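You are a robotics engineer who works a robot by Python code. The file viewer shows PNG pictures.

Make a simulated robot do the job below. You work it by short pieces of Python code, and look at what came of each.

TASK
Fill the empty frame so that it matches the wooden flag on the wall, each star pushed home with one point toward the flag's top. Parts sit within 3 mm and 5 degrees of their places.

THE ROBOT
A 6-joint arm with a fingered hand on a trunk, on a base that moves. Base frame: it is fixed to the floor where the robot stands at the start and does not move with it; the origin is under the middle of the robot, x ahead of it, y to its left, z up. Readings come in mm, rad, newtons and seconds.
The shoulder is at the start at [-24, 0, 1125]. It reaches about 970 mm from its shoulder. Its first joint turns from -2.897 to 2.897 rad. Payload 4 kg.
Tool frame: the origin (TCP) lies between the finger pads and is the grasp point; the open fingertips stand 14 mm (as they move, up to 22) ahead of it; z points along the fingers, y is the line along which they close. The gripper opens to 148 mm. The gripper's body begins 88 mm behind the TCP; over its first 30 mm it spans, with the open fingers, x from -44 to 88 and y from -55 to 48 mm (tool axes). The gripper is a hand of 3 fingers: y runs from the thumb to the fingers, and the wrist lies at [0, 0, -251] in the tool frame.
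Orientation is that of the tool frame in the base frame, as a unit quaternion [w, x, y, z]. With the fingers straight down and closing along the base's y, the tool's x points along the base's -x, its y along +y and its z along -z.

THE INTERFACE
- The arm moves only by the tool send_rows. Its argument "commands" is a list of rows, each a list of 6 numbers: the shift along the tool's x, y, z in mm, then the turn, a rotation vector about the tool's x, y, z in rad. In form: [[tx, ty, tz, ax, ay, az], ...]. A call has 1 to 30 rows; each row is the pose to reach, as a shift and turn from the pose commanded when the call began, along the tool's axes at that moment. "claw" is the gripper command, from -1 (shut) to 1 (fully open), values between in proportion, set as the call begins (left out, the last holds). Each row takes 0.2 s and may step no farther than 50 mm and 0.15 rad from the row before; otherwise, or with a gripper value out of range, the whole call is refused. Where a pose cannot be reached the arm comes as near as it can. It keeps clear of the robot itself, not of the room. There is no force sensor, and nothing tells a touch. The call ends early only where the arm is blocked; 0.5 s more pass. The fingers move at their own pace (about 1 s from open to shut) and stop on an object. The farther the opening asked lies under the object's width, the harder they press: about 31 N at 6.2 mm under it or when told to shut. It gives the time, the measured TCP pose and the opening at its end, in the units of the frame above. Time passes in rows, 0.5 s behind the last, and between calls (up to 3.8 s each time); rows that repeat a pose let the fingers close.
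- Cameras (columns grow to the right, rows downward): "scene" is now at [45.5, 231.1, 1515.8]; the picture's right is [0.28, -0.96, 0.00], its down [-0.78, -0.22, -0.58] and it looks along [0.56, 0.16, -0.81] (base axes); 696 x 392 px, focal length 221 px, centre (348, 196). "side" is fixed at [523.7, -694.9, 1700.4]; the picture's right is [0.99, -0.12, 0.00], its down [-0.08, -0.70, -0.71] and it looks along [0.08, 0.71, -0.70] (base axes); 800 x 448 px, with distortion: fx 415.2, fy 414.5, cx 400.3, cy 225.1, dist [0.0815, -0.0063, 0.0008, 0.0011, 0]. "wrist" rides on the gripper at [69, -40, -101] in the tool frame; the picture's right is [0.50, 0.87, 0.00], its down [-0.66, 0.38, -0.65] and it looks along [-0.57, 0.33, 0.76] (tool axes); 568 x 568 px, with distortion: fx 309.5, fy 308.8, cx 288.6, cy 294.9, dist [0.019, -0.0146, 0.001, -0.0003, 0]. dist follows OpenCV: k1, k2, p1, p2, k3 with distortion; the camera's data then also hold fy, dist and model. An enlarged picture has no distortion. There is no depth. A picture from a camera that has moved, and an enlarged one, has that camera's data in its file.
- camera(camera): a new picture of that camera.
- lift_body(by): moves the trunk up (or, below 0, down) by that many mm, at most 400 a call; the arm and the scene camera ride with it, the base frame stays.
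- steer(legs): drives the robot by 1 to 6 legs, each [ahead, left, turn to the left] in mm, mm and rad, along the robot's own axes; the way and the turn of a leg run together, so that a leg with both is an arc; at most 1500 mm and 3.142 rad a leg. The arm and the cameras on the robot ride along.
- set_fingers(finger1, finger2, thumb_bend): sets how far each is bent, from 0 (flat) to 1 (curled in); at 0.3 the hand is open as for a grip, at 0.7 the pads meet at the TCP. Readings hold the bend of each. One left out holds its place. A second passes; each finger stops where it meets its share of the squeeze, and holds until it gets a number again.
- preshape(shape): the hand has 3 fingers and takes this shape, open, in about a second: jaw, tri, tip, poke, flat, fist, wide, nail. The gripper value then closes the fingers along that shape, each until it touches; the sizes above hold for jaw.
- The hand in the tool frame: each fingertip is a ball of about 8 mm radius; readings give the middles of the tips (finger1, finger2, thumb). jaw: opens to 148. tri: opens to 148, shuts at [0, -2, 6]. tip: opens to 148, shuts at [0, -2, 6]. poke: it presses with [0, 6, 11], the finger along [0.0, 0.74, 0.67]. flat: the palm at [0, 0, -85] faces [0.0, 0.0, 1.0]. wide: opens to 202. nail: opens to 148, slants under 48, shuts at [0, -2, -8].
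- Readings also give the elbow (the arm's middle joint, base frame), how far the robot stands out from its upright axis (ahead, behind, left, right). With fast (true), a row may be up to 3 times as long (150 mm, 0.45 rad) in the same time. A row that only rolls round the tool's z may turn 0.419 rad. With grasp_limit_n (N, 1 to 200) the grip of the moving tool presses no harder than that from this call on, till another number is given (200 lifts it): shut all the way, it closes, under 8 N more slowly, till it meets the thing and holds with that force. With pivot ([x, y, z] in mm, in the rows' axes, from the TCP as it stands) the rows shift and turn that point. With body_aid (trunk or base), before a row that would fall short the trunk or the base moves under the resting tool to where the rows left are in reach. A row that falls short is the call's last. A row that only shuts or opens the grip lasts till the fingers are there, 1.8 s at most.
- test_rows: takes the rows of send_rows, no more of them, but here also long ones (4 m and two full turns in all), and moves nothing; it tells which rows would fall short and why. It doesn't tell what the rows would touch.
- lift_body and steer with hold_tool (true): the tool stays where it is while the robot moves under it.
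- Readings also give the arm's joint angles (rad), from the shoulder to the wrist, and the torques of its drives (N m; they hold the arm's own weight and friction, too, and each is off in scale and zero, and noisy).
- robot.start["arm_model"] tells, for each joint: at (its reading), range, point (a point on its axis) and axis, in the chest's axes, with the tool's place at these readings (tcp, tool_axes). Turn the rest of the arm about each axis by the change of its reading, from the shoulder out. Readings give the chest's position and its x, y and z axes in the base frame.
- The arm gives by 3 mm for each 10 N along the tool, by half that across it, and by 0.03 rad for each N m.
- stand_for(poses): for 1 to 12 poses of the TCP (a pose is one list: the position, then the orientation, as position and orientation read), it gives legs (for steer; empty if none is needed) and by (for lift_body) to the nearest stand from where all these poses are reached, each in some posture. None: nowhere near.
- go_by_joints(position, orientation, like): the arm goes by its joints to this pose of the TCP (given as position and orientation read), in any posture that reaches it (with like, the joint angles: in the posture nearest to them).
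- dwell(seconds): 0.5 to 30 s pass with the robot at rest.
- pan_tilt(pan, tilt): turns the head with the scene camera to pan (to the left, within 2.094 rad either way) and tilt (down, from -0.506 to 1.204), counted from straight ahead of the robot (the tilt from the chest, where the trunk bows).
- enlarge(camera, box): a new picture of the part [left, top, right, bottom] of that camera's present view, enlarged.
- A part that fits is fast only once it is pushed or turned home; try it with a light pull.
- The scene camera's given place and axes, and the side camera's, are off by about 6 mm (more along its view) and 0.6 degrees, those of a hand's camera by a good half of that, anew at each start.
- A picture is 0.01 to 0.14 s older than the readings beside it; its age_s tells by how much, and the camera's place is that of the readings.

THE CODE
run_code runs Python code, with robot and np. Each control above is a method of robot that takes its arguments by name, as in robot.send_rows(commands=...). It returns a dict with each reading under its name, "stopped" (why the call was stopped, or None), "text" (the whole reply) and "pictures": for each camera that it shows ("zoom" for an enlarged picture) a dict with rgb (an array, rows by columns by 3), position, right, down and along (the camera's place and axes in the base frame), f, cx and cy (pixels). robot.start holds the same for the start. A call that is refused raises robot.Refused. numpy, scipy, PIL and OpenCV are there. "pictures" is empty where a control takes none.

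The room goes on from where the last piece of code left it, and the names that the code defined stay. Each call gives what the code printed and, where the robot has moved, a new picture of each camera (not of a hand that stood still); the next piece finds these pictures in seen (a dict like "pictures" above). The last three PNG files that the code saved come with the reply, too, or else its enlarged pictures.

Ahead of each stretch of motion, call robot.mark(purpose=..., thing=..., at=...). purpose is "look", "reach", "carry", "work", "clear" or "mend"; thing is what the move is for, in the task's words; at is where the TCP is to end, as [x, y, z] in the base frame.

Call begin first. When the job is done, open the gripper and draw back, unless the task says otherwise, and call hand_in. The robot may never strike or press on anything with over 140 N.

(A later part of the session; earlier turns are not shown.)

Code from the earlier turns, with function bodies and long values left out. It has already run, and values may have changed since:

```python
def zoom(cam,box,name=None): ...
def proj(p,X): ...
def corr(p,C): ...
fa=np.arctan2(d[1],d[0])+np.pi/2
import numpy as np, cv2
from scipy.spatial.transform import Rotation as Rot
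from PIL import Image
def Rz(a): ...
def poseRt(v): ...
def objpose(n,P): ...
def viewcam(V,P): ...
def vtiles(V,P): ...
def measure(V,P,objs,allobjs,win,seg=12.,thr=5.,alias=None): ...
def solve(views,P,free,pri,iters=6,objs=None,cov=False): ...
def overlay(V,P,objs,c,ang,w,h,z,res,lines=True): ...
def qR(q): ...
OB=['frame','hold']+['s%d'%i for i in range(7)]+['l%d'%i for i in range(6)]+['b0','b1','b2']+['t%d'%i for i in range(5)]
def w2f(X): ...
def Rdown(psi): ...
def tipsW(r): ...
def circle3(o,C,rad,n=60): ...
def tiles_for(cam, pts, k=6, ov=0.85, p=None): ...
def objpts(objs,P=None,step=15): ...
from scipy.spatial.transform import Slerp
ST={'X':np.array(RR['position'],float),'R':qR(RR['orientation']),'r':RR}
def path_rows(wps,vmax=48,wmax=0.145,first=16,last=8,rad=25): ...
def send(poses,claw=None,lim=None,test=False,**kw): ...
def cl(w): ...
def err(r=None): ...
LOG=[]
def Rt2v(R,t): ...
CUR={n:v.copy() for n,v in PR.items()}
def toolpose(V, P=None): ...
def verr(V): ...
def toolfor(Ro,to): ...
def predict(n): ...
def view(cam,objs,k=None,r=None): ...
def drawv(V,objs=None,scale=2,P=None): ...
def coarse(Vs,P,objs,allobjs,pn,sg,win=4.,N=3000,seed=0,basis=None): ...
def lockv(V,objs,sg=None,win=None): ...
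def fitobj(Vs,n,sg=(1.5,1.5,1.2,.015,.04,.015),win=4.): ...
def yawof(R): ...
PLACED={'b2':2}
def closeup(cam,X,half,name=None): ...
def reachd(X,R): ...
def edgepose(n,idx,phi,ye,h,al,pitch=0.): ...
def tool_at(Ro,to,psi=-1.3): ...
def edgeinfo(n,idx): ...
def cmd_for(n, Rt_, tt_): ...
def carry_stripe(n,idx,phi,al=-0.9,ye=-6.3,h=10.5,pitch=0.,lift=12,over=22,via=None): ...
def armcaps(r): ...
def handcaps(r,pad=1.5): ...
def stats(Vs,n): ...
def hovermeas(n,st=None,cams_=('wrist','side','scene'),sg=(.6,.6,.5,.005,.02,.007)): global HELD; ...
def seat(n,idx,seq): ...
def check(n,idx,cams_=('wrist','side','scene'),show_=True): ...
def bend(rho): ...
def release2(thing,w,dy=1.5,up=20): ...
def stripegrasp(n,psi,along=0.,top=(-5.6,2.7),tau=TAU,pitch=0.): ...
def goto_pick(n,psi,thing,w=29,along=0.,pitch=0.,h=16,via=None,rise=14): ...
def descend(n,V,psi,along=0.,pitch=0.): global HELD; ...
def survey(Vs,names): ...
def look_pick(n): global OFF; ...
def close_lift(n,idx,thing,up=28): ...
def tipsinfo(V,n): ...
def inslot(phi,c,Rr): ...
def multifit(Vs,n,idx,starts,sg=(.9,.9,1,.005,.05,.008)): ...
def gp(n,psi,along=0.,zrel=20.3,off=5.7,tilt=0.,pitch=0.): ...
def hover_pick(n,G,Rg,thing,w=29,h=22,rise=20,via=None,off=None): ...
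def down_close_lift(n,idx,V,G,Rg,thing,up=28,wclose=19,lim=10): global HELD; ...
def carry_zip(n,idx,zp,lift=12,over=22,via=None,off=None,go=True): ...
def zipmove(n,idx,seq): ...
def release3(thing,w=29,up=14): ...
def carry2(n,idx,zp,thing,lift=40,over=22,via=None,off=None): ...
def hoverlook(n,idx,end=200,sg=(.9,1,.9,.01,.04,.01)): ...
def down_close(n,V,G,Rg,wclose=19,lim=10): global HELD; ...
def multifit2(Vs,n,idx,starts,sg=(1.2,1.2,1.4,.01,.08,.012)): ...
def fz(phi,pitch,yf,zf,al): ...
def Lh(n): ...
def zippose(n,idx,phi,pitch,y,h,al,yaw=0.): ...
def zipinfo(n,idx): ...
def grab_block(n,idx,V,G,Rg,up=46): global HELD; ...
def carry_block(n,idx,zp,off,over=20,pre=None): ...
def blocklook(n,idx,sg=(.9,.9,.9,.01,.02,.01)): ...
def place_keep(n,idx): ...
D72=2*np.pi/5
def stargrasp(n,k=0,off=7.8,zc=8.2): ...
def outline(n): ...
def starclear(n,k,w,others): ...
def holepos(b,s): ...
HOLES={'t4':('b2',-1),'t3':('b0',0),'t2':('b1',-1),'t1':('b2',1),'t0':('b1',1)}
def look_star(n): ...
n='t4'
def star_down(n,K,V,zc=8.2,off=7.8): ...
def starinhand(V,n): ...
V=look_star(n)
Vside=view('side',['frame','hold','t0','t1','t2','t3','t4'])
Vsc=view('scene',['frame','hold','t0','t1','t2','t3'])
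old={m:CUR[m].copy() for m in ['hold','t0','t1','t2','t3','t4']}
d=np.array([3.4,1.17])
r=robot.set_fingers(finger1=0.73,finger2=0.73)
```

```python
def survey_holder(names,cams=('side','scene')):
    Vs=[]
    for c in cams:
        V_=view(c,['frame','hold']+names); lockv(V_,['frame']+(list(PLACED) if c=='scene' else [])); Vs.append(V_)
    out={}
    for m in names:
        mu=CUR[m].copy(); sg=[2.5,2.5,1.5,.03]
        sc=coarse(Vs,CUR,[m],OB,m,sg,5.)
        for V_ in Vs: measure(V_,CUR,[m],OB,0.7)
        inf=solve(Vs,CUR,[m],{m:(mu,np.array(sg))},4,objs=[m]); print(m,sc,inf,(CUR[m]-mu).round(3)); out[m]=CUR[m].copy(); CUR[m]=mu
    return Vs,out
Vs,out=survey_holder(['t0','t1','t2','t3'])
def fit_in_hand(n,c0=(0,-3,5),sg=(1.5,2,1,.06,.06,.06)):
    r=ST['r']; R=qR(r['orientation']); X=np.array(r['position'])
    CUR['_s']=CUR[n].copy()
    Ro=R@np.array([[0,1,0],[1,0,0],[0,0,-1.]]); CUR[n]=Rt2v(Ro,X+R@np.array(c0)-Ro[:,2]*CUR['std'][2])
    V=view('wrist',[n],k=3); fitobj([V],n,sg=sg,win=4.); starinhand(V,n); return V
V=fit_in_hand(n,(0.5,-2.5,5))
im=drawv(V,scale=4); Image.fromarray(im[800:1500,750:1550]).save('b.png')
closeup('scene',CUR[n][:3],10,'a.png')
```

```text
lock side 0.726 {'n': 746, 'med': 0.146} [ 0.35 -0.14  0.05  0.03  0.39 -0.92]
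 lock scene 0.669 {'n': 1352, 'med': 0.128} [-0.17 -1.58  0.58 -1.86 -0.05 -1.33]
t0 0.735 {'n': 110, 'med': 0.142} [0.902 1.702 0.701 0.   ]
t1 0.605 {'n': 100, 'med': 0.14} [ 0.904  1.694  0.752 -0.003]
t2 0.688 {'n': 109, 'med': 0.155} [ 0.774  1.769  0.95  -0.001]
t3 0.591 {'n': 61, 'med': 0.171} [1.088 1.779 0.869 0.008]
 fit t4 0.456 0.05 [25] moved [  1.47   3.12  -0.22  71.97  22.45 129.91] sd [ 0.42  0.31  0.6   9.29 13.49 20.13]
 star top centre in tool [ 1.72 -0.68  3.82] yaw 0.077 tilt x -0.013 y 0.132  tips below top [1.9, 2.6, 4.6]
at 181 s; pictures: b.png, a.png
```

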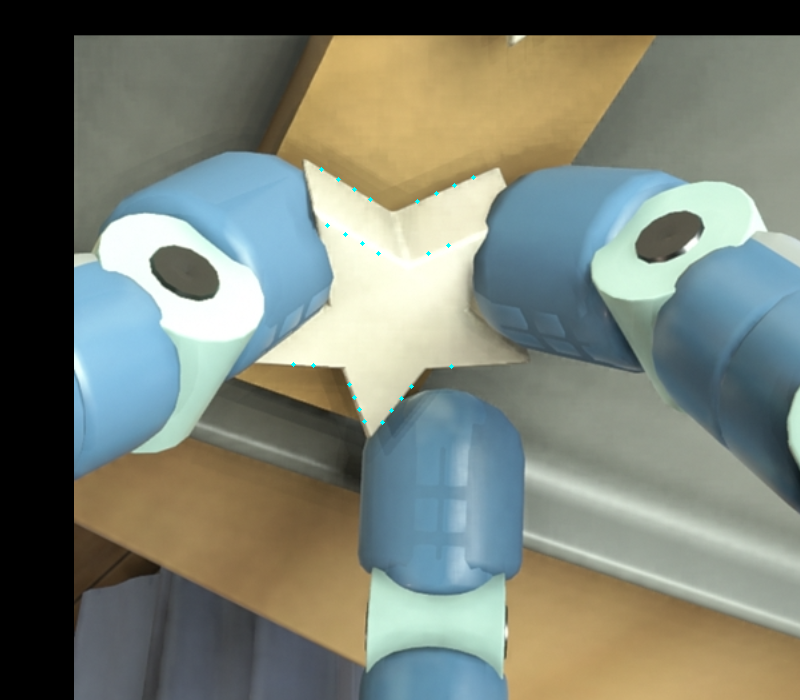

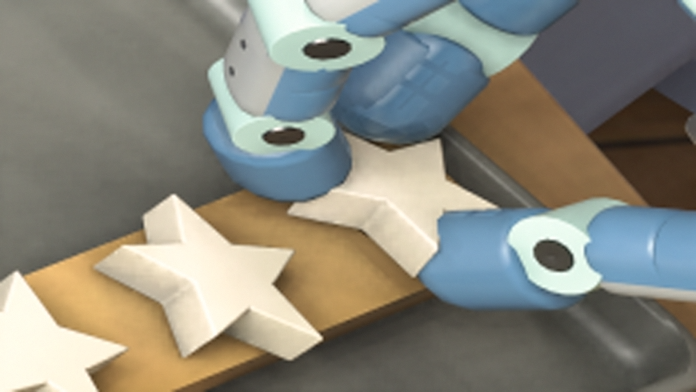

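```python
robot.mark(purpose='mend',thing='star',at=(ST['X']+[0,0,3]).tolist())
r=robot.set_fingers(thumb_bend=0.645); ST['r']=r; err(); print(r['bend'])
r=send([(ST['X']+[0,0,3.0],ST['R'])]); err(); print(r['bend'])
V=fit_in_hand(n,(0.5,-4,4.5))
im=drawv(V,scale=4); Image.fromarray(im[800:1500,750:1550]).save('b.png')
closeup('side',CUR[n][:3]+[0,0,5],16,'a.png')
```

```text
t 181.8 pos [613.6, -317.2, 875.8] err [-0.8   2.19  0.74] [-6.  -0.2 -1. ] w 15.8 tips [[9.2, 4.6, 4.9], [-12.4, 4.8, 5.1], [-0.6, -25.8, 9.2]] chest 1129.9
[0.69, 0.68, 0.64]
t 182.5 pos [613.0, -318.9, 879.1] err [-1.4   0.49  1.04] [-6.  -0.2 -1. ] w 15.9 tips [[9.2, 2.9, 4.8], [-12.1, 1.0, 4.5], [0.0, -27.3, 8.5]] chest 1129.9
[0.7, 0.69, 0.62]
 fit t4 0.449 0.138 [15] moved [ -1.97  -2.7    0.1  -61.59  99.37 -81.3 ] sd [ 0.67  0.46  0.73 31.21 19.04 31.77]
 star top centre in tool [-1.25 -9.39  5.18] yaw -0.067 tilt x -0.095 y -0.083  tips below top [1.6, -0.8, 1.9]
at 183 s; pictures: scene, wrist, side, b.png, a.png
```

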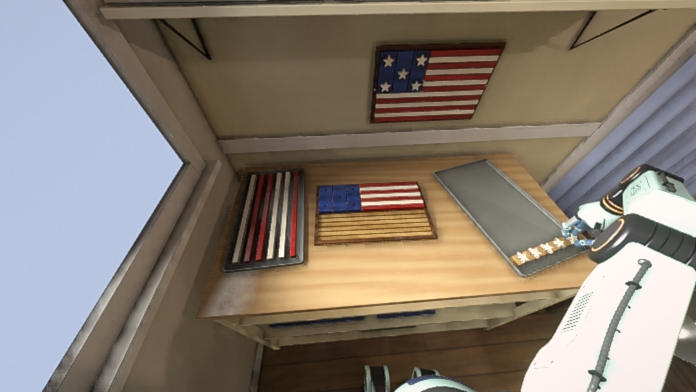

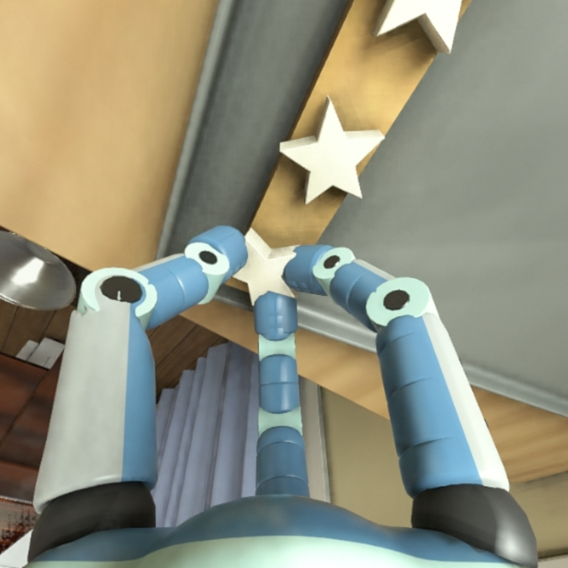

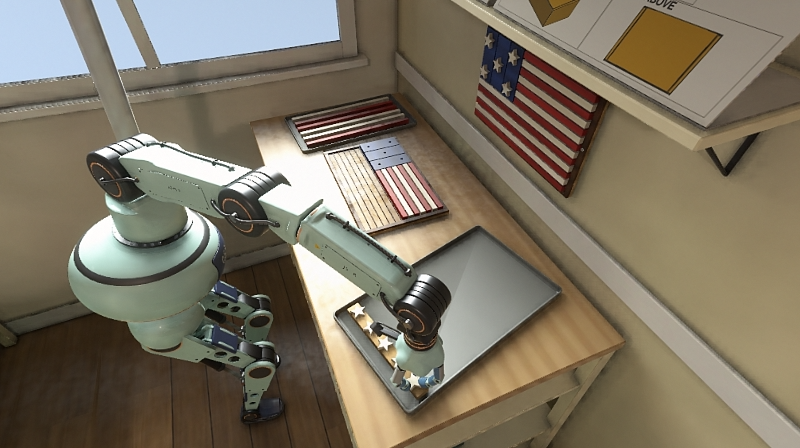

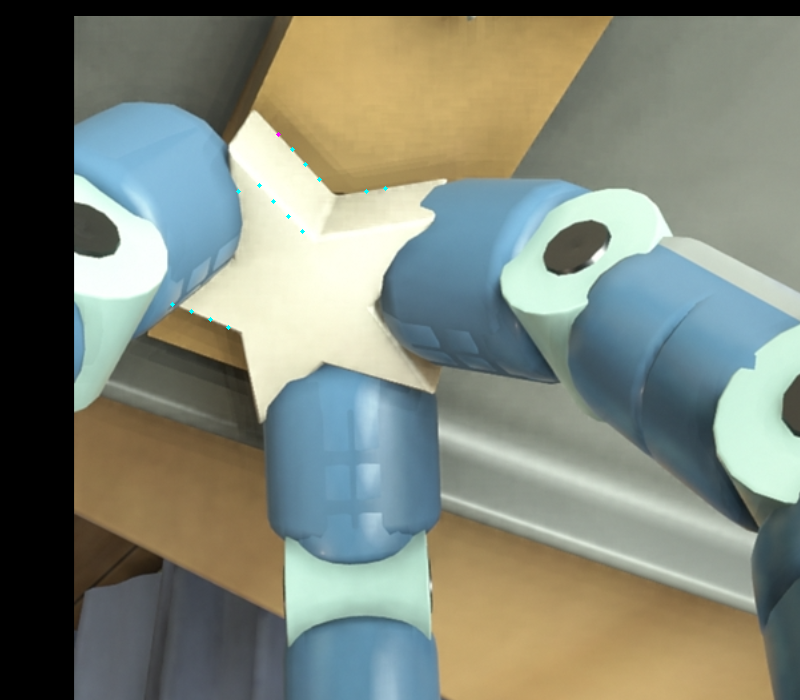

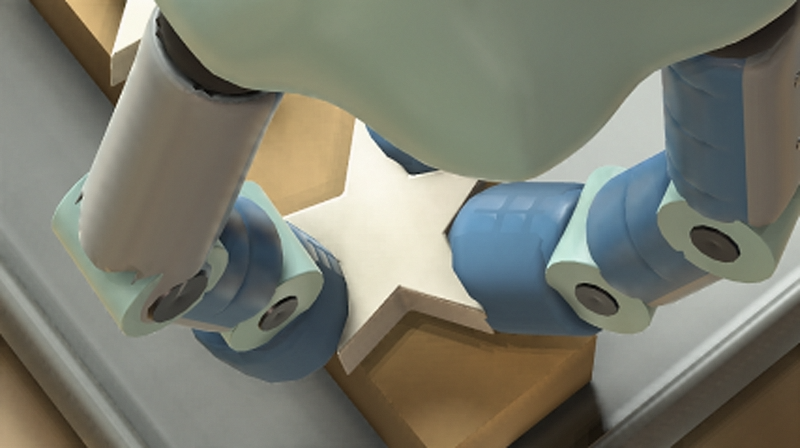

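```python
caps=handcaps(ST['r']); print([(np.round(c[0]).tolist(),np.round(c[1]).tolist(),c[2]) for c in caps])
def slimcaps(V,r,rad=7.0):
    T=tipsW(r); out=[]
    for c in V['caps']:
        near_=min(min(np.linalg.norm(np.array(c[0])-t),np.linalg.norm(np.array(c[1])-t)) for t in T)<3
        out.append((c[0],c[1],rad) if near_ else c)
    V['caps']=out
print(V.keys())
```

```text
[([611.0, -309.0, 874.0], [612.0, -293.0, 883.0], 10.5), ([612.0, -293.0, 883.0], [615.0, -264.0, 914.0], 10.5), ([615.0, -264.0, 914.0], [615.0, -276.0, 974.0], 11.5), ([619.0, -329.0, 875.0], [633.0, -338.0, 883.0], 10.5), ([633.0, -338.0, 883.0], [660.0, -349.0, 914.0], 10.5), ([660.0, -349.0, 914.0], [648.0, -341.0, 974.0], 11.5), ([589.0, -331.0, 871.0], [577.0, -337.0, 881.0], 10.5), ([577.0, -337.0, 881.0], [560.0, -346.0, 916.0], 10.5), ([560.0, -346.0, 916.0], [575.0, -338.0, 974.0], 11.5), ([612.0, -318.0, 1004.0], [612.0, -318.0, 1129.0], 36)]
dict_keys(['cam', 'tiles', 'o', 'R', 'key', 'caps', 'M', 'r', 'cmd', 'W'])
at 183 s; pictures: none, as the robot has not moved
```

```python
def starviews(n,st,cams=('wrist','side','scene'),rad=6.0):
    Vs=[]
    for c in cams:
        V=view(c,st+[n]) 
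        if V is None: continue
        if st: lockv(V,st)
        # sharper tiles round the star
        V['tiles']=tiles_for(c,objpts([n],CUR),4 if c=='wrist' else 6,0.9)+V['tiles'] if c=='wrist' else V['tiles']
        V['caps0']=V['caps']; slimcaps(V,ST['r'],rad); Vs.append(V)
    return Vs
def starfit(Vs,n,sg=(1,1,.8,.05,.05,.05)):
    mu=CUR[n].copy(); sg=np.array(sg); sc=coarse(Vs,CUR,[n],OB,n,sg,4.); sc=coarse(Vs,CUR,[n],OB,n,sg*.4,3.)
    for f in (1.2,1,0.8):
        for V in Vs: measure(V,CUR,[n],OB,f*(0.5 if V['cam']=='wrist' else 0.7),seg=4.)
        inf=solve(Vs,CUR,[n],{n:(mu,sg*1.5)},4,objs=[n],cov=True)
    print(' fit',n,sc,inf['med'],[len(V['M'].get(n,[])) for V in Vs],'sd',(inf['sd'][n]*[1,1,1,1e3,1e3,1e3]).round(2))
def starpics(Vs,n,name='b.png',w=60):
    Ro,to=objpose(n,CUR); c=to+Ro[:,2]*CUR['std'][2]
    Image.fromarray(np.hstack([overlay(V,CUR,[m for m in V['M']],c[:2],fa,w,w,c[2],w/520,False) for V in Vs])).save(name)
for m in ['t0','t1','t2','t3']: CUR[m][:2]+=[0.9,1.72]
CUR['hold'][:2]+=[0.9,1.72]
Vs_,out=survey_holder(['t0','t1','t2','t3'])
```

```text
lock side 0.727 {'n': 747, 'med': 0.145} [ 0.35 -0.14  0.05  0.03  0.39 -0.91]
 lock scene 0.674 {'n': 1348, 'med': 0.124} [-0.49 -1.33  0.79 -1.62  0.31 -1.39]
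t0 0.722 {'n': 109, 'med': 0.131} [-2.245 -0.939  0.626 -0.005]
t1 0.589 {'n': 96, 'med': 0.112} [-2.503 -1.159  0.744 -0.007]
t2 0.712 {'n': 112, 'med': 0.114} [-2.766 -1.214  0.931 -0.007]
t3 0.566 {'n': 59, 'med': 0.13} [-2.731 -1.335  0.883  0.001]
at 183 s; pictures: 2020_zoom.png, 2021_zoom.png, 2022_zoom.png
```

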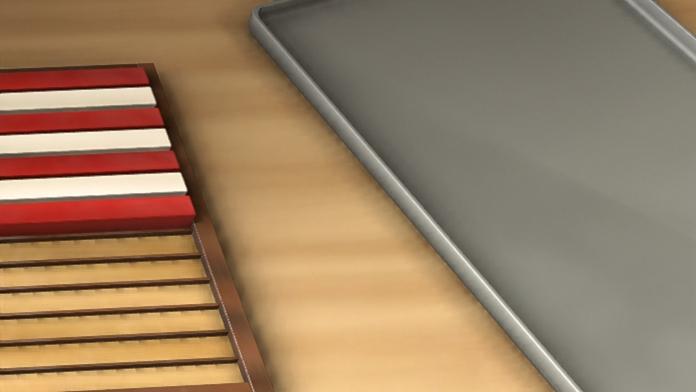

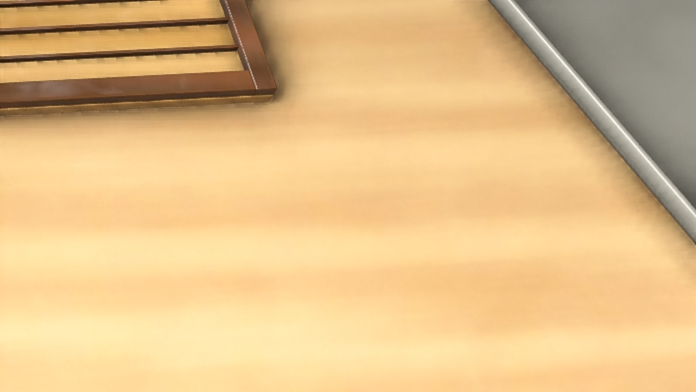

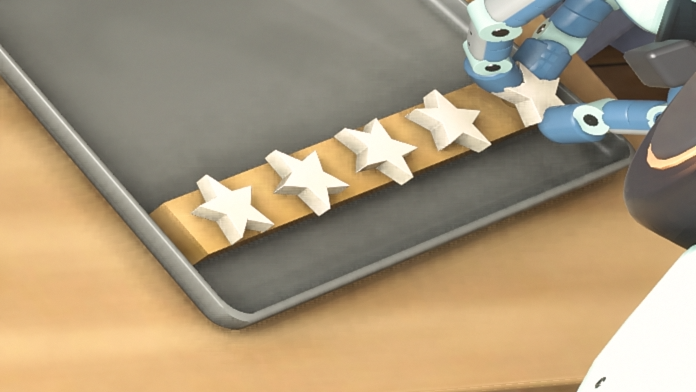

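```python
for m in ['t0','t1','t2','t3']: CUR[m][:2]=out[m][:2]; CUR[m][3]=out[m][3]
CUR['hold'][:2]=out['t2'][:2]+[0.06,0.04]; CUR['hold'][2]-=0.003
st=['hold','t0','t1','t2','t3']
Vs=[]
for c in ('wrist','side','scene'):
    V=view(c,st+[n],k=3 if c=='wrist' else 6); lockv(V,st,sg={'wrist':[1.5,1.5,1.5,.003,.003,.003],'side':[.7,.7,.7,.0005,.0005,.0005],'scene':[1.5,1.5,1.5,.002,.002,.002]}[c],win=4.); slimcaps(V,ST['r'],6.); Vs.append(V)
verr(Vs[0]); Xt,Rt=toolpose(Vs[0])
Ro=Rt@np.array([[0,1,0],[1,0,0],[0,0,-1.]]); CUR[n]=Rt2v(Ro,Xt+Rt@np.array([-1,-11,4])-Ro[:,2]*CUR['std'][2])
starfit(Vs,n,sg=(1.5,1.5,1.2,.08,.08,.08)); starinhand(Vs[0],n); print(CUR[n]); starpics(Vs,n)
```

```text
lock wrist 0.679 {'n': 111, 'med': 0.046} [-0.18  1.03  1.33  3.23  4.44 -2.21]
 lock side 0.604 {'n': 201, 'med': 0.106} [ 0.87  0.03 -0.61 -0.07  0.1  -0.37]
 lock scene 0.752 {'n': 252, 'med': 0.121} [ 1.05 -0.21  0.58 -0.67 -1.13 -0.9 ]
 tool seen-cmd [1.62 0.32 1.17] [-2.6 -2.3  4.5]
 fit t4 0.559 0.099 [41, 42, 28] sd [0.08 0.07 0.07 3.45 8.02 6.21]
 star top centre in tool [  0.07 -11.72   3.2 ] yaw -0.082 tilt x 0.015 y -0.207  tips below top [4.5, 4.1, 2.0]
[ 607.444 -323.707  866.91     0.401   -0.002   -0.214]
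at 183 s; pictures: b.png
```

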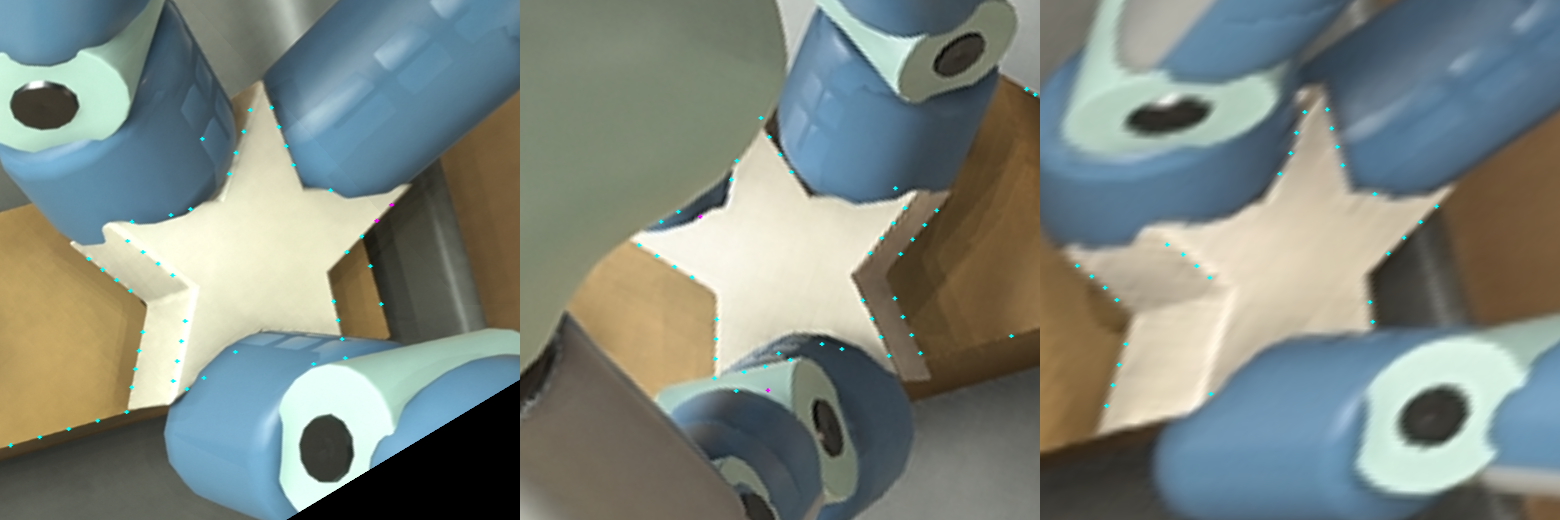

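```python
Xt,Rt=toolpose(Vs[0]); Ro,to=poseRt(CUR[n]); HELD=(Rt.T@Ro,Rt.T@(to-Xt))
robot.mark(purpose='carry',thing='star',at=(holepos(*HOLES[n])+[0,0,14]).tolist())
X0=ST['X'].copy(); R0=ST['R'].copy()
r=send([(X0+[0,0,4]+R0@[0,0.8,0],R0),(X0+[0,0,12]+R0@[0,0.5,0],R0),(X0+[0,0,22],R0),(X0+[0,0,30],R0)]); err(); print(r['bend'])
def starmeas(n,st,sg=(1,1,.8,.04,.04,.04),cams=('wrist','side','scene'),loose=False):
    global HELD
    predict(n); Vs=[]
    for c in cams:
        V=view(c,st+[n],k=3 if c=='wrist' else 6)
        if V is None: continue
        if loose: lockv(V,st,sg={'wrist':[1.5,1.5,1.5,.003,.003,.003],'side':[.7,.7,.7,.0005,.0005,.0005],'scene':[1.5,1.5,1.5,.002,.002,.002]}[c],win=4.)
        else: lockv(V,st)
        slimcaps(V,ST['r'],6.); Vs.append(V)
    Vs[0]['verr']=verr(Vs[0]); Xt,Rt=toolpose(Vs[0]); CUR[n]=Rt2v(Rt@HELD[0],Xt+Rt@HELD[1])
    starfit(Vs,n,sg); starinhand(Vs[0],n); Ro,to=poseRt(CUR[n]); HELD=(Rt.T@Ro,Rt.T@(to-Xt)); starpics(Vs,n); return Vs
Vs=starmeas(n,st,sg=(1.5,1.5,1,.07,.07,.07),loose=True)
a=closeup('side',CUR[n][:3],14)['rgb']; b=closeup('scene',CUR[n][:3],8)['rgb']
Image.fromarray(np.vstack([a,cv2.resize(b,(800,450))])).save('a.png')
```

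```text
t 183.7 pos [613.8, -318.9, 909.5] err [-0.6   0.49  1.44] [-7.1 -1.9  1.7] w 14.3 tips [[7.5, 4.0, 5.9], [-12.4, 1.6, 6.3], [0.0, -24.6, 7.8]] chest 1129.9
[0.7, 0.68, 0.63]
 lock wrist 0.72 {'n': 114, 'med': 0.039} [-1.21  2.01  0.47 -0.47  3.04 -4.79]
 lock side 0.655 {'n': 210, 'med': 0.105} [ 1.07 -0.07 -0.41 -0.04  0.11 -0.58]
 lock scene 0.746 {'n': 262, 'med': 0.114} [ 1.32 -0.36  0.57 -0.72 -1.55 -0.98]
 tool seen-cmd [ 2.27 -0.24  1.7 ] [-6.4 -2.8  4.4]
 fit t4 0.48 0.091 [20, 35, 24] sd [ 0.08  0.09  0.07  3.77 10.66  6.79]
 star top centre in tool [ -0.21 -10.65   4.35] yaw -0.113 tilt x 0.036 y -0.174  tips below top [3.8, 4.5, 1.0]
at 184 s; pictures: scene, wrist, side, b.png, a.png
```

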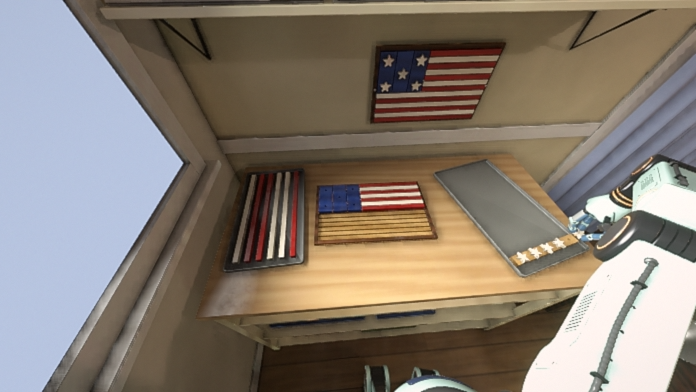

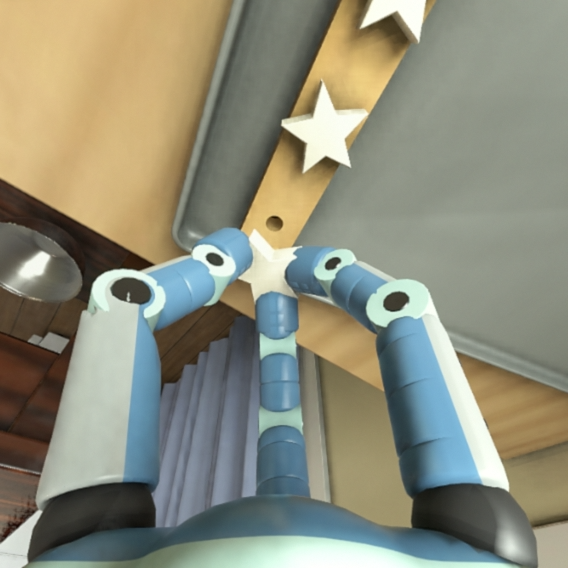

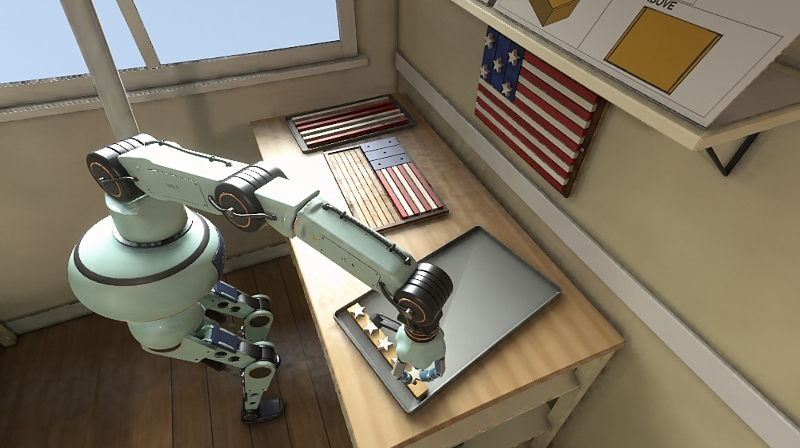

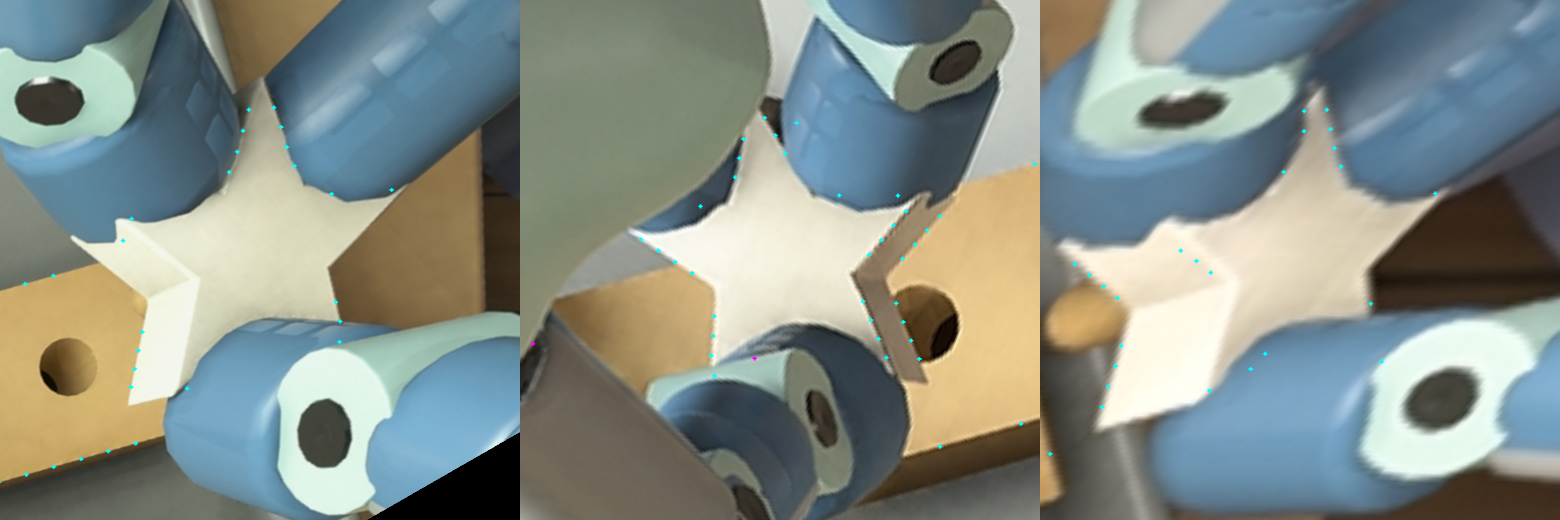

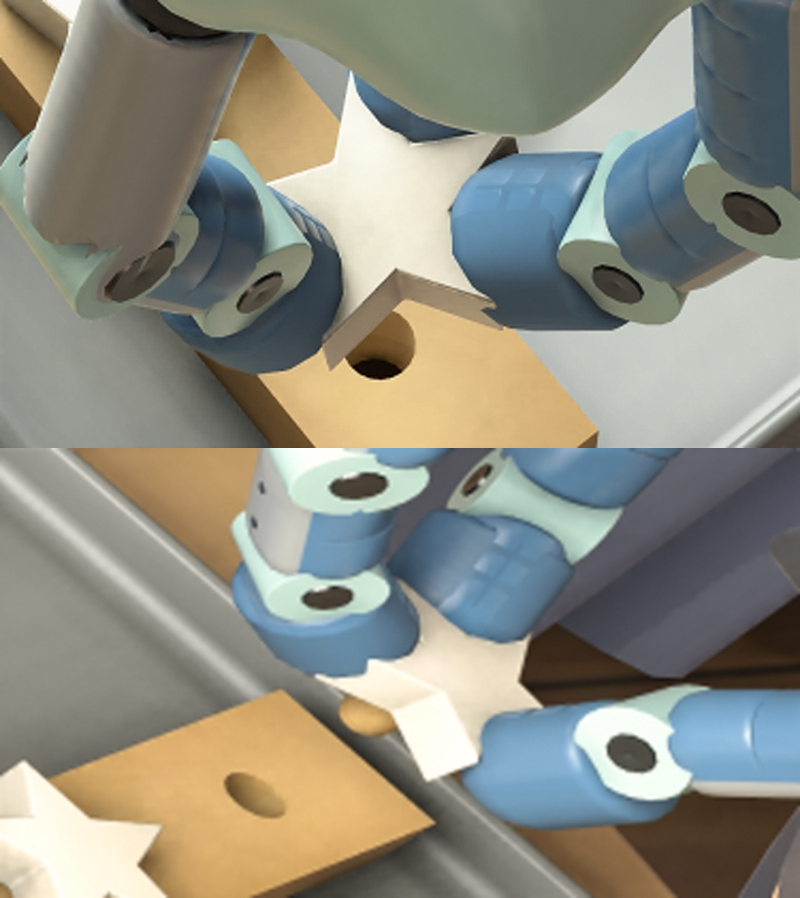

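```python
# peg length from the head camera
Ro,to=poseRt(CUR[n]); V=Vs[2]; im=overlay(V,CUR,[],to[:2],fa,60,60,to[2],0.1,False)
def starpose(n,h,dx=0,dy=0,psi=None,tilt=(0,0)):
    Rs=poseRt(CUR['frame'])[0]; P=holepos(*HOLES[n])+Rs@[dx,dy,h]; best=None
    for k in range(5):
        Ro=Rs@Rot.from_rotvec([tilt[0],tilt[1],0]).as_matrix()@Rz(np.pi/2+k*D72); X,R=toolfor(Ro,P); c=np.cos(yawof(R)-(PSI if psi is None else psi))
        if best is None or c>best[0]: best=(c,Ro,P)
    return best[1],best[2]
PSI=-1.2985
def starinfo(n):
    Rs=poseRt(CUR['frame'])[0]; Ro,to=poseRt(CUR[n]); P=holepos(*HOLES[n]); Rr=Rs.T@Ro; c=Rs.T@(to-P); u=Rr[:,2]
    ya=(np.arctan2(Rr[1,0],Rr[0,0])-np.pi/2+D72/2)%D72-D72/2
    print(' star base',c.round(2),'lean',u[:2].round(3),'yaw %.3f'%ya,' peg centre at 9 mm',(c-9*u).round(2)); return c,u,ya
def carry_star(n,h=19,off=np.array([1.8,3.,0.5]),pre=None):
    X1,R1=toolfor(*starpose(n,h)); X1=X1-off; X0=ST['X'].copy(); d=(X1-X0)*[1,1,0]; d/=np.linalg.norm(d)
    ps_=path_rows((pre or [(X0+d*20+[0,0,8],None)])+[(X1+[0,0,16]-d*8,R1),(X1,None)],first=12,last=5,vmax=46,wmax=0.135,rad=14)
    t=send(ps_,test=True).split('\n')[0]; print(len(ps_),t,round(reachd(X1,R1)),w2f(X1).round(1))
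    if t.startswith('every'): send(ps_); err(); return True
o,R_=viewcam(V,CUR); tl=vtiles(V,CUR)
zs=closeup('scene',to,8); q=corr(zs,CUR['c_scene']); q=corr(q,CUR[V['key']]); im=zs['rgb'].copy()
for L_,col in ((6,(255,0,0)),(8,(0,255,0)),(10,(0,0,255))):
    for u in proj(q,circle3(q['position'],to-Ro[:,2]*L_,4.)): cv2.circle(im,(int(u[0]),int(u[1])),1,col,-1)
c=proj(q,to).astype(int); Image.fromarray(cv2.resize(im[c[1]-90:c[1]+90,c[0]-120:c[0]+120],None,fx=3,fy=3)).save('c.png')
if carry_star(n):
    stF=['frame']+list(PLACED); Vs=starmeas(n,stF,sg=(1,1,.8,.05,.05,.05)); starinfo(n)
    a=closeup('side',CUR[n][:3],14,'a.png')
```

```text
21 every row is in reach 685 [-63.9  25.6  48.2]
t 188.3 pos [603.0, 423.9, 899.0] err [-1.31  0.33 -0.71] [-3.4  0.   1.5] w 14.2 tips [[7.5, 4.0, 5.9], [-12.4, 1.6, 6.3], [0.1, -23.8, 8.8]] chest 1129.9
 lock wrist 0.48 {'n': 1180, 'med': 0.111} [ 0.2  -2.28 -0.46 -2.76  3.    0.8 ]
 lock side 0.715 {'n': 1179, 'med': 0.16} [ 0.39 -0.14  0.01  0.26  0.28 -1.34]
 lock scene 0.624 {'n': 785, 'med': 0.123} [ 0.31 -1.63  0.42 -1.87 -0.55 -1.15]
 tool seen-cmd [-0.39  1.95  0.15] [-1.9 -3.2  2.7]
 fit t4 0.478 0.098 [31, 32, 16] sd [0.08 0.08 0.07 3.65 7.37 6.69]
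 star top centre in tool [-0.39 -9.43  3.84] yaw -0.111 tilt x -0.013 y -0.153  tips below top [4.2, 4.0, 2.7]
 star base [ 0.09 -1.29 18.92] lean [0.044 0.024] yaw 0.005  peg centre at 9 mm [-0.3  -1.51  9.93]
at 188 s; pictures: scene, wrist, side, c.png, b.png, a.png
```

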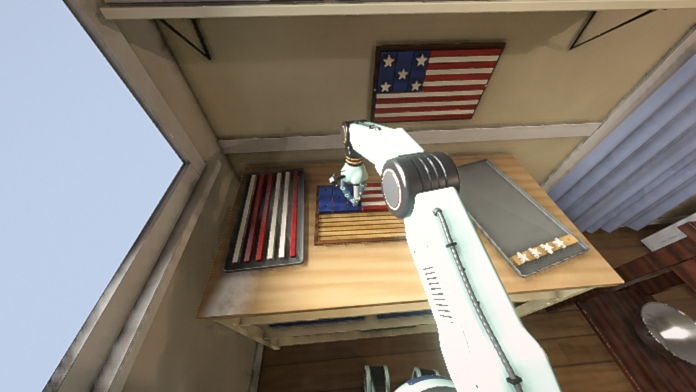

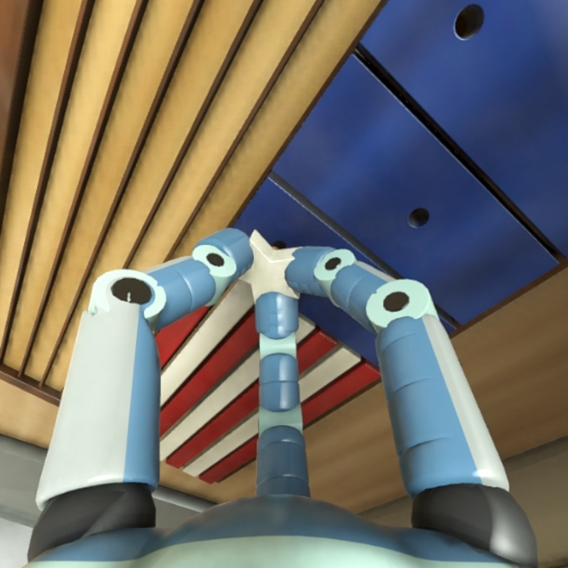

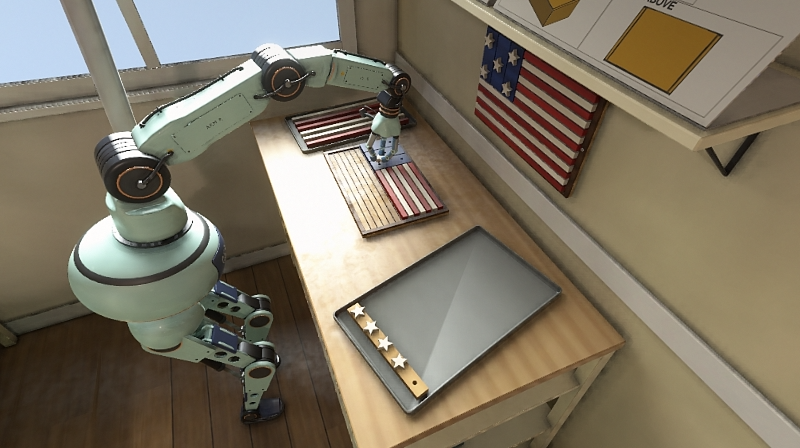

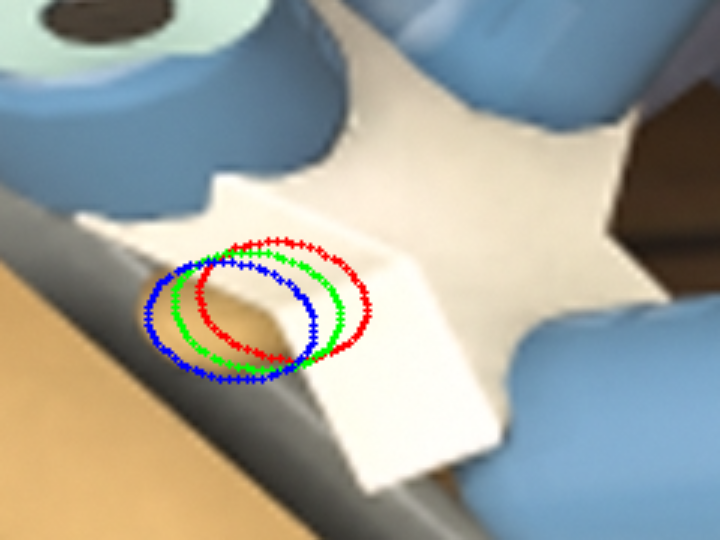

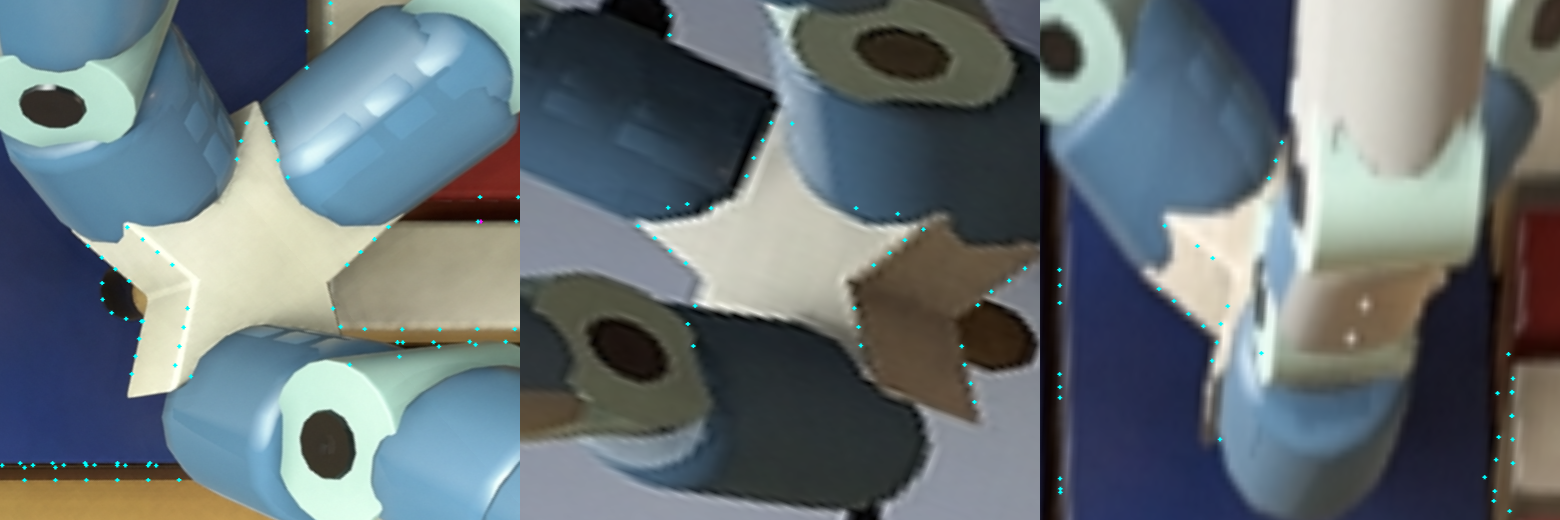

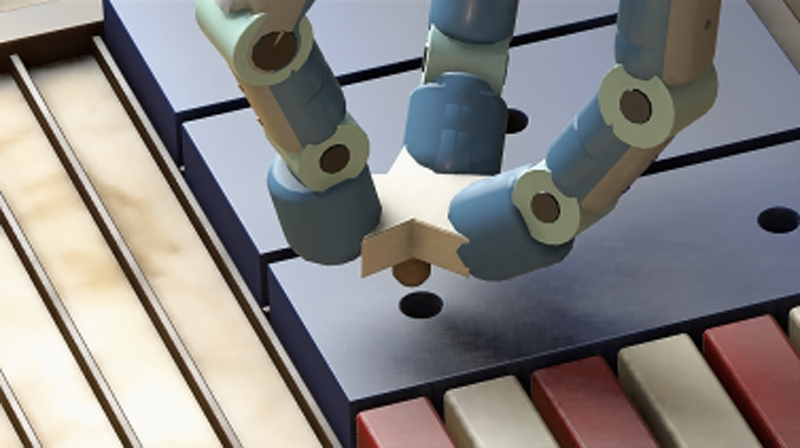

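```python
rows=[cmd_for(n,*starpose(n,h)) for h in (15,10.5,6,3,1.2)]
robot.mark(purpose='work',thing='star',at=rows[-1][0].tolist())
r=send(rows); err(); print(r['bend'],r['joint torques'])
Vs=starmeas(n,stF,sg=(1,1,1.5,.05,.05,.05)); starinfo(n)
a=closeup('side',CUR[n][:3],14,'a.png')
```

```text
t 189.7 pos [604.8, 424.4, 883.2] err [-0.34  0.03  0.94] [ 3.2 -3.6 -0.8] w 14.6 tips [[7.0, 4.1, 5.2], [-12.4, 1.6, 6.3], [0.4, -25.6, 7.7]] chest 1129.9
[0.7, 0.68, 0.63] [-2.26, -17.43, 0.18, -5.48, 0.18, 0.26, 0.07]
 lock wrist 0.469 {'n': 1145, 'med': 0.104} [ 0.7  -1.53 -1.35 -2.41  2.36 -0.69]
 lock side 0.709 {'n': 1133, 'med': 0.168} [ 0.36 -0.13 -0.01  0.26  0.31 -1.24]
 lock scene 0.568 {'n': 720, 'med': 0.131} [-0.04 -1.34  0.36 -1.55 -0.18 -1.16]
 tool seen-cmd [0.34 1.78 1.48] [ 2.6 -6.2 -0.5]
 fit t4 0.55 0.094 [32, 34, 15] sd [0.08 0.08 0.07 3.58 6.74 6.41]
 star top centre in tool [ -0.33 -10.39   3.87] yaw -0.099 tilt x -0.017 y -0.171  tips below top [3.9, 4.2, 1.2]
 star base [ 0.27 -0.11  2.69] lean [ 0.009 -0.021] yaw 0.009  peg centre at 9 mm [ 0.19  0.08 -6.31]
at 190 s; pictures: scene, wrist, side, b.png, a.png
```

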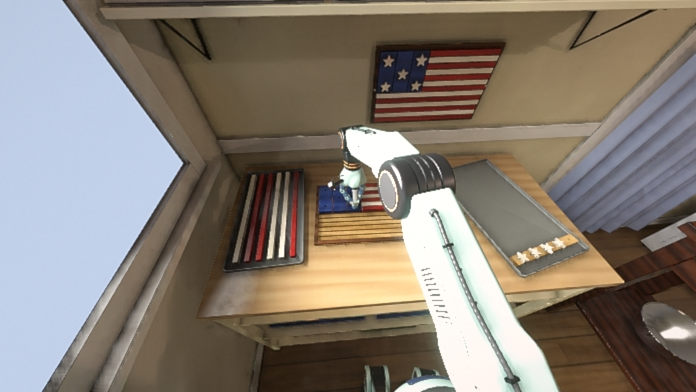

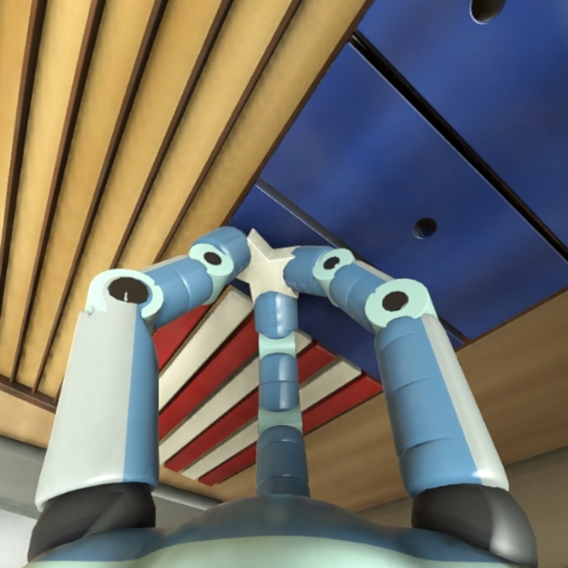

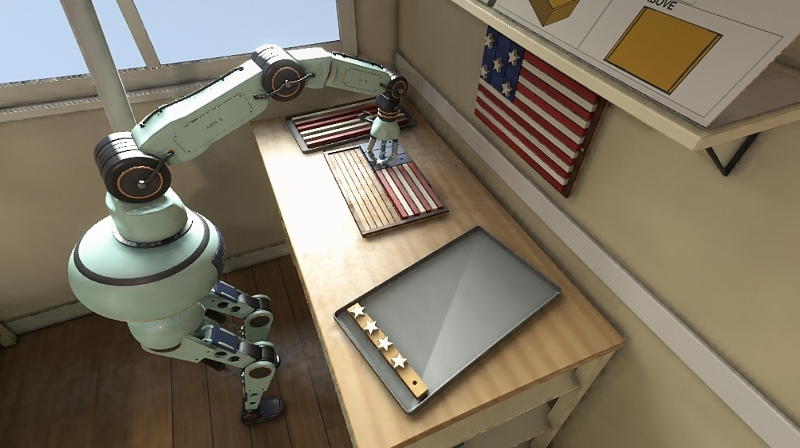

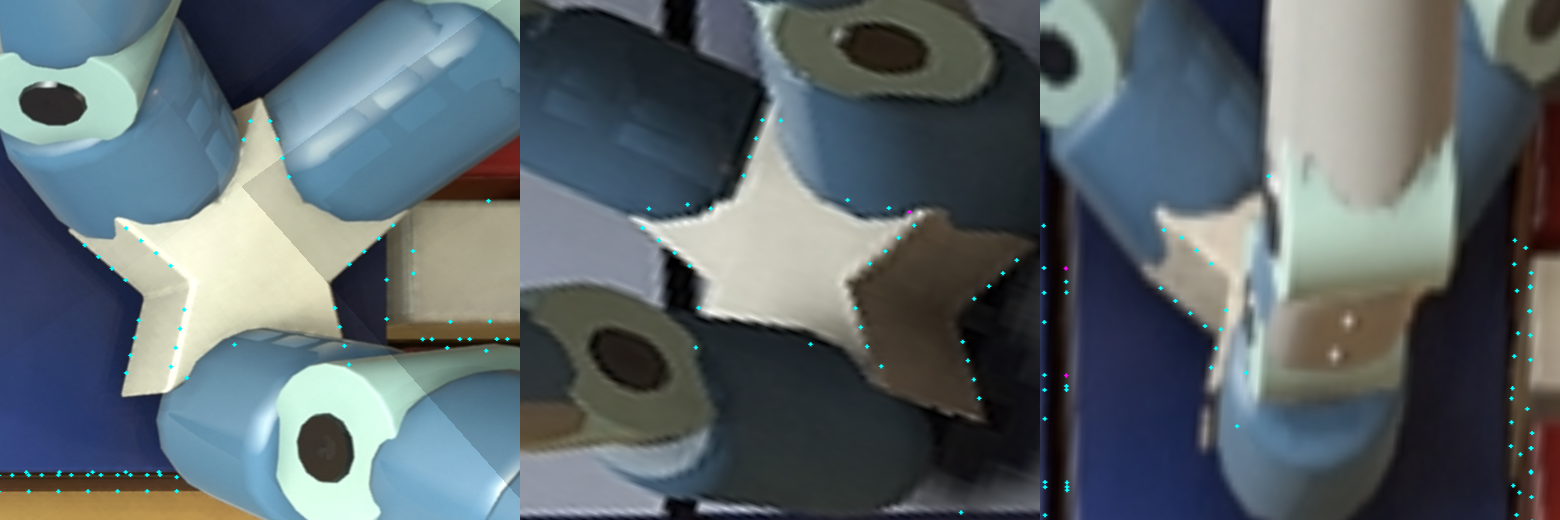

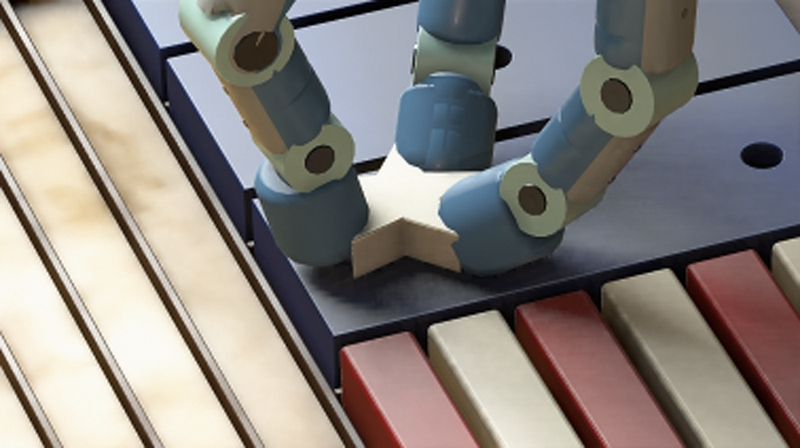

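```python
def starcheck(n,sg=(.5,.5,1.2,.06,.02,.02),h0=1.5,st=None):
    st=st or ['frame']+[m for m in PLACED if m!=n]; Ro,to=poseRt(CUR[n]); CUR[n]=Rt2v(Rz(np.arctan2(Ro[1,0],Ro[0,0])),holepos(*HOLES[n])+[0,0,h0]); Vs=[]
    for c in ('wrist','side','scene'):
        V=view(c,st+[n],k=3 if c=='wrist' else 6)
        if V is None: continue
        lockv(V,st); slimcaps(V,ST['r'],9.); Vs.append(V)
    Vs[0]['verr']=verr(Vs[0]); starfit(Vs,n,sg); starinfo(n); starinhand(Vs[0],n); starpics(Vs,n); return Vs
X0=ST['X'].copy(); R0=ST['R'].copy(); e=Vs[0]['verr'][0]*[1,1,0]+[0,0,0.3]
P=holepos(*HOLES[n]); Rp=Rdown(PSI); Xup=P+[0,0,12.2+14+3]-e
Rm=Slerp([0,1],Rot.from_matrix([R0,Rp]))
rows=[(X0+[0,0,1.5],R0),(X0+[0,0,6],R0),(X0+[0,0,13]+(Xup-X0)*[.2,.2,0],Rm(0.35).as_matrix()),(Xup,Rp)]
robot.mark(purpose='work',thing='star',at=(Xup-[0,0,8]).tolist())
r=send(rows,claw=cl(42)); err()
Vs=starcheck(n); closeup('side',CUR[n][:3],14,'a.png')
```

```text
t 191.0 pos [595.7, 422.7, 896.1] err [ 0.31  2.24 -2.31] [ 3.2 -2.4  4.3] w 43.0 tips [[24.9, 13.4, 6.1], [-25.6, 14.8, 6.0], [-0.1, -30.0, 5.6]] chest 1129.9
 lock wrist 0.53 {'n': 1232, 'med': 0.13} [ 0.41 -1.6  -0.98 -1.86  1.28 -0.32]
 lock side 0.736 {'n': 1136, 'med': 0.176} [ 0.3  -0.09 -0.08  0.29  0.36 -1.12]
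 lock scene 0.585 {'n': 890, 'med': 0.13} [-0.04 -1.33  0.08 -1.58 -0.01 -1.11]
 tool seen-cmd [ 0.54  2.64 -0.31] [ 1.3 -6.3  4.7]
 fit t4 0.825 0.052 [55, 51, 16] sd [0.06 0.06 0.06 2.59 5.11 4.89]
 star base [ 0.11 -0.38  0.23] lean [-0.004 -0.003] yaw 0.031  peg centre at 9 mm [ 0.15 -0.35 -8.77]
 star top centre in tool [-0.84 -0.96 19.08] yaw 0.027 tilt x 0.004 y 0.004  tips below top [-13.1, -13.1, -13.4]
at 191 s; pictures: scene, wrist, side, b.png, a.png
```

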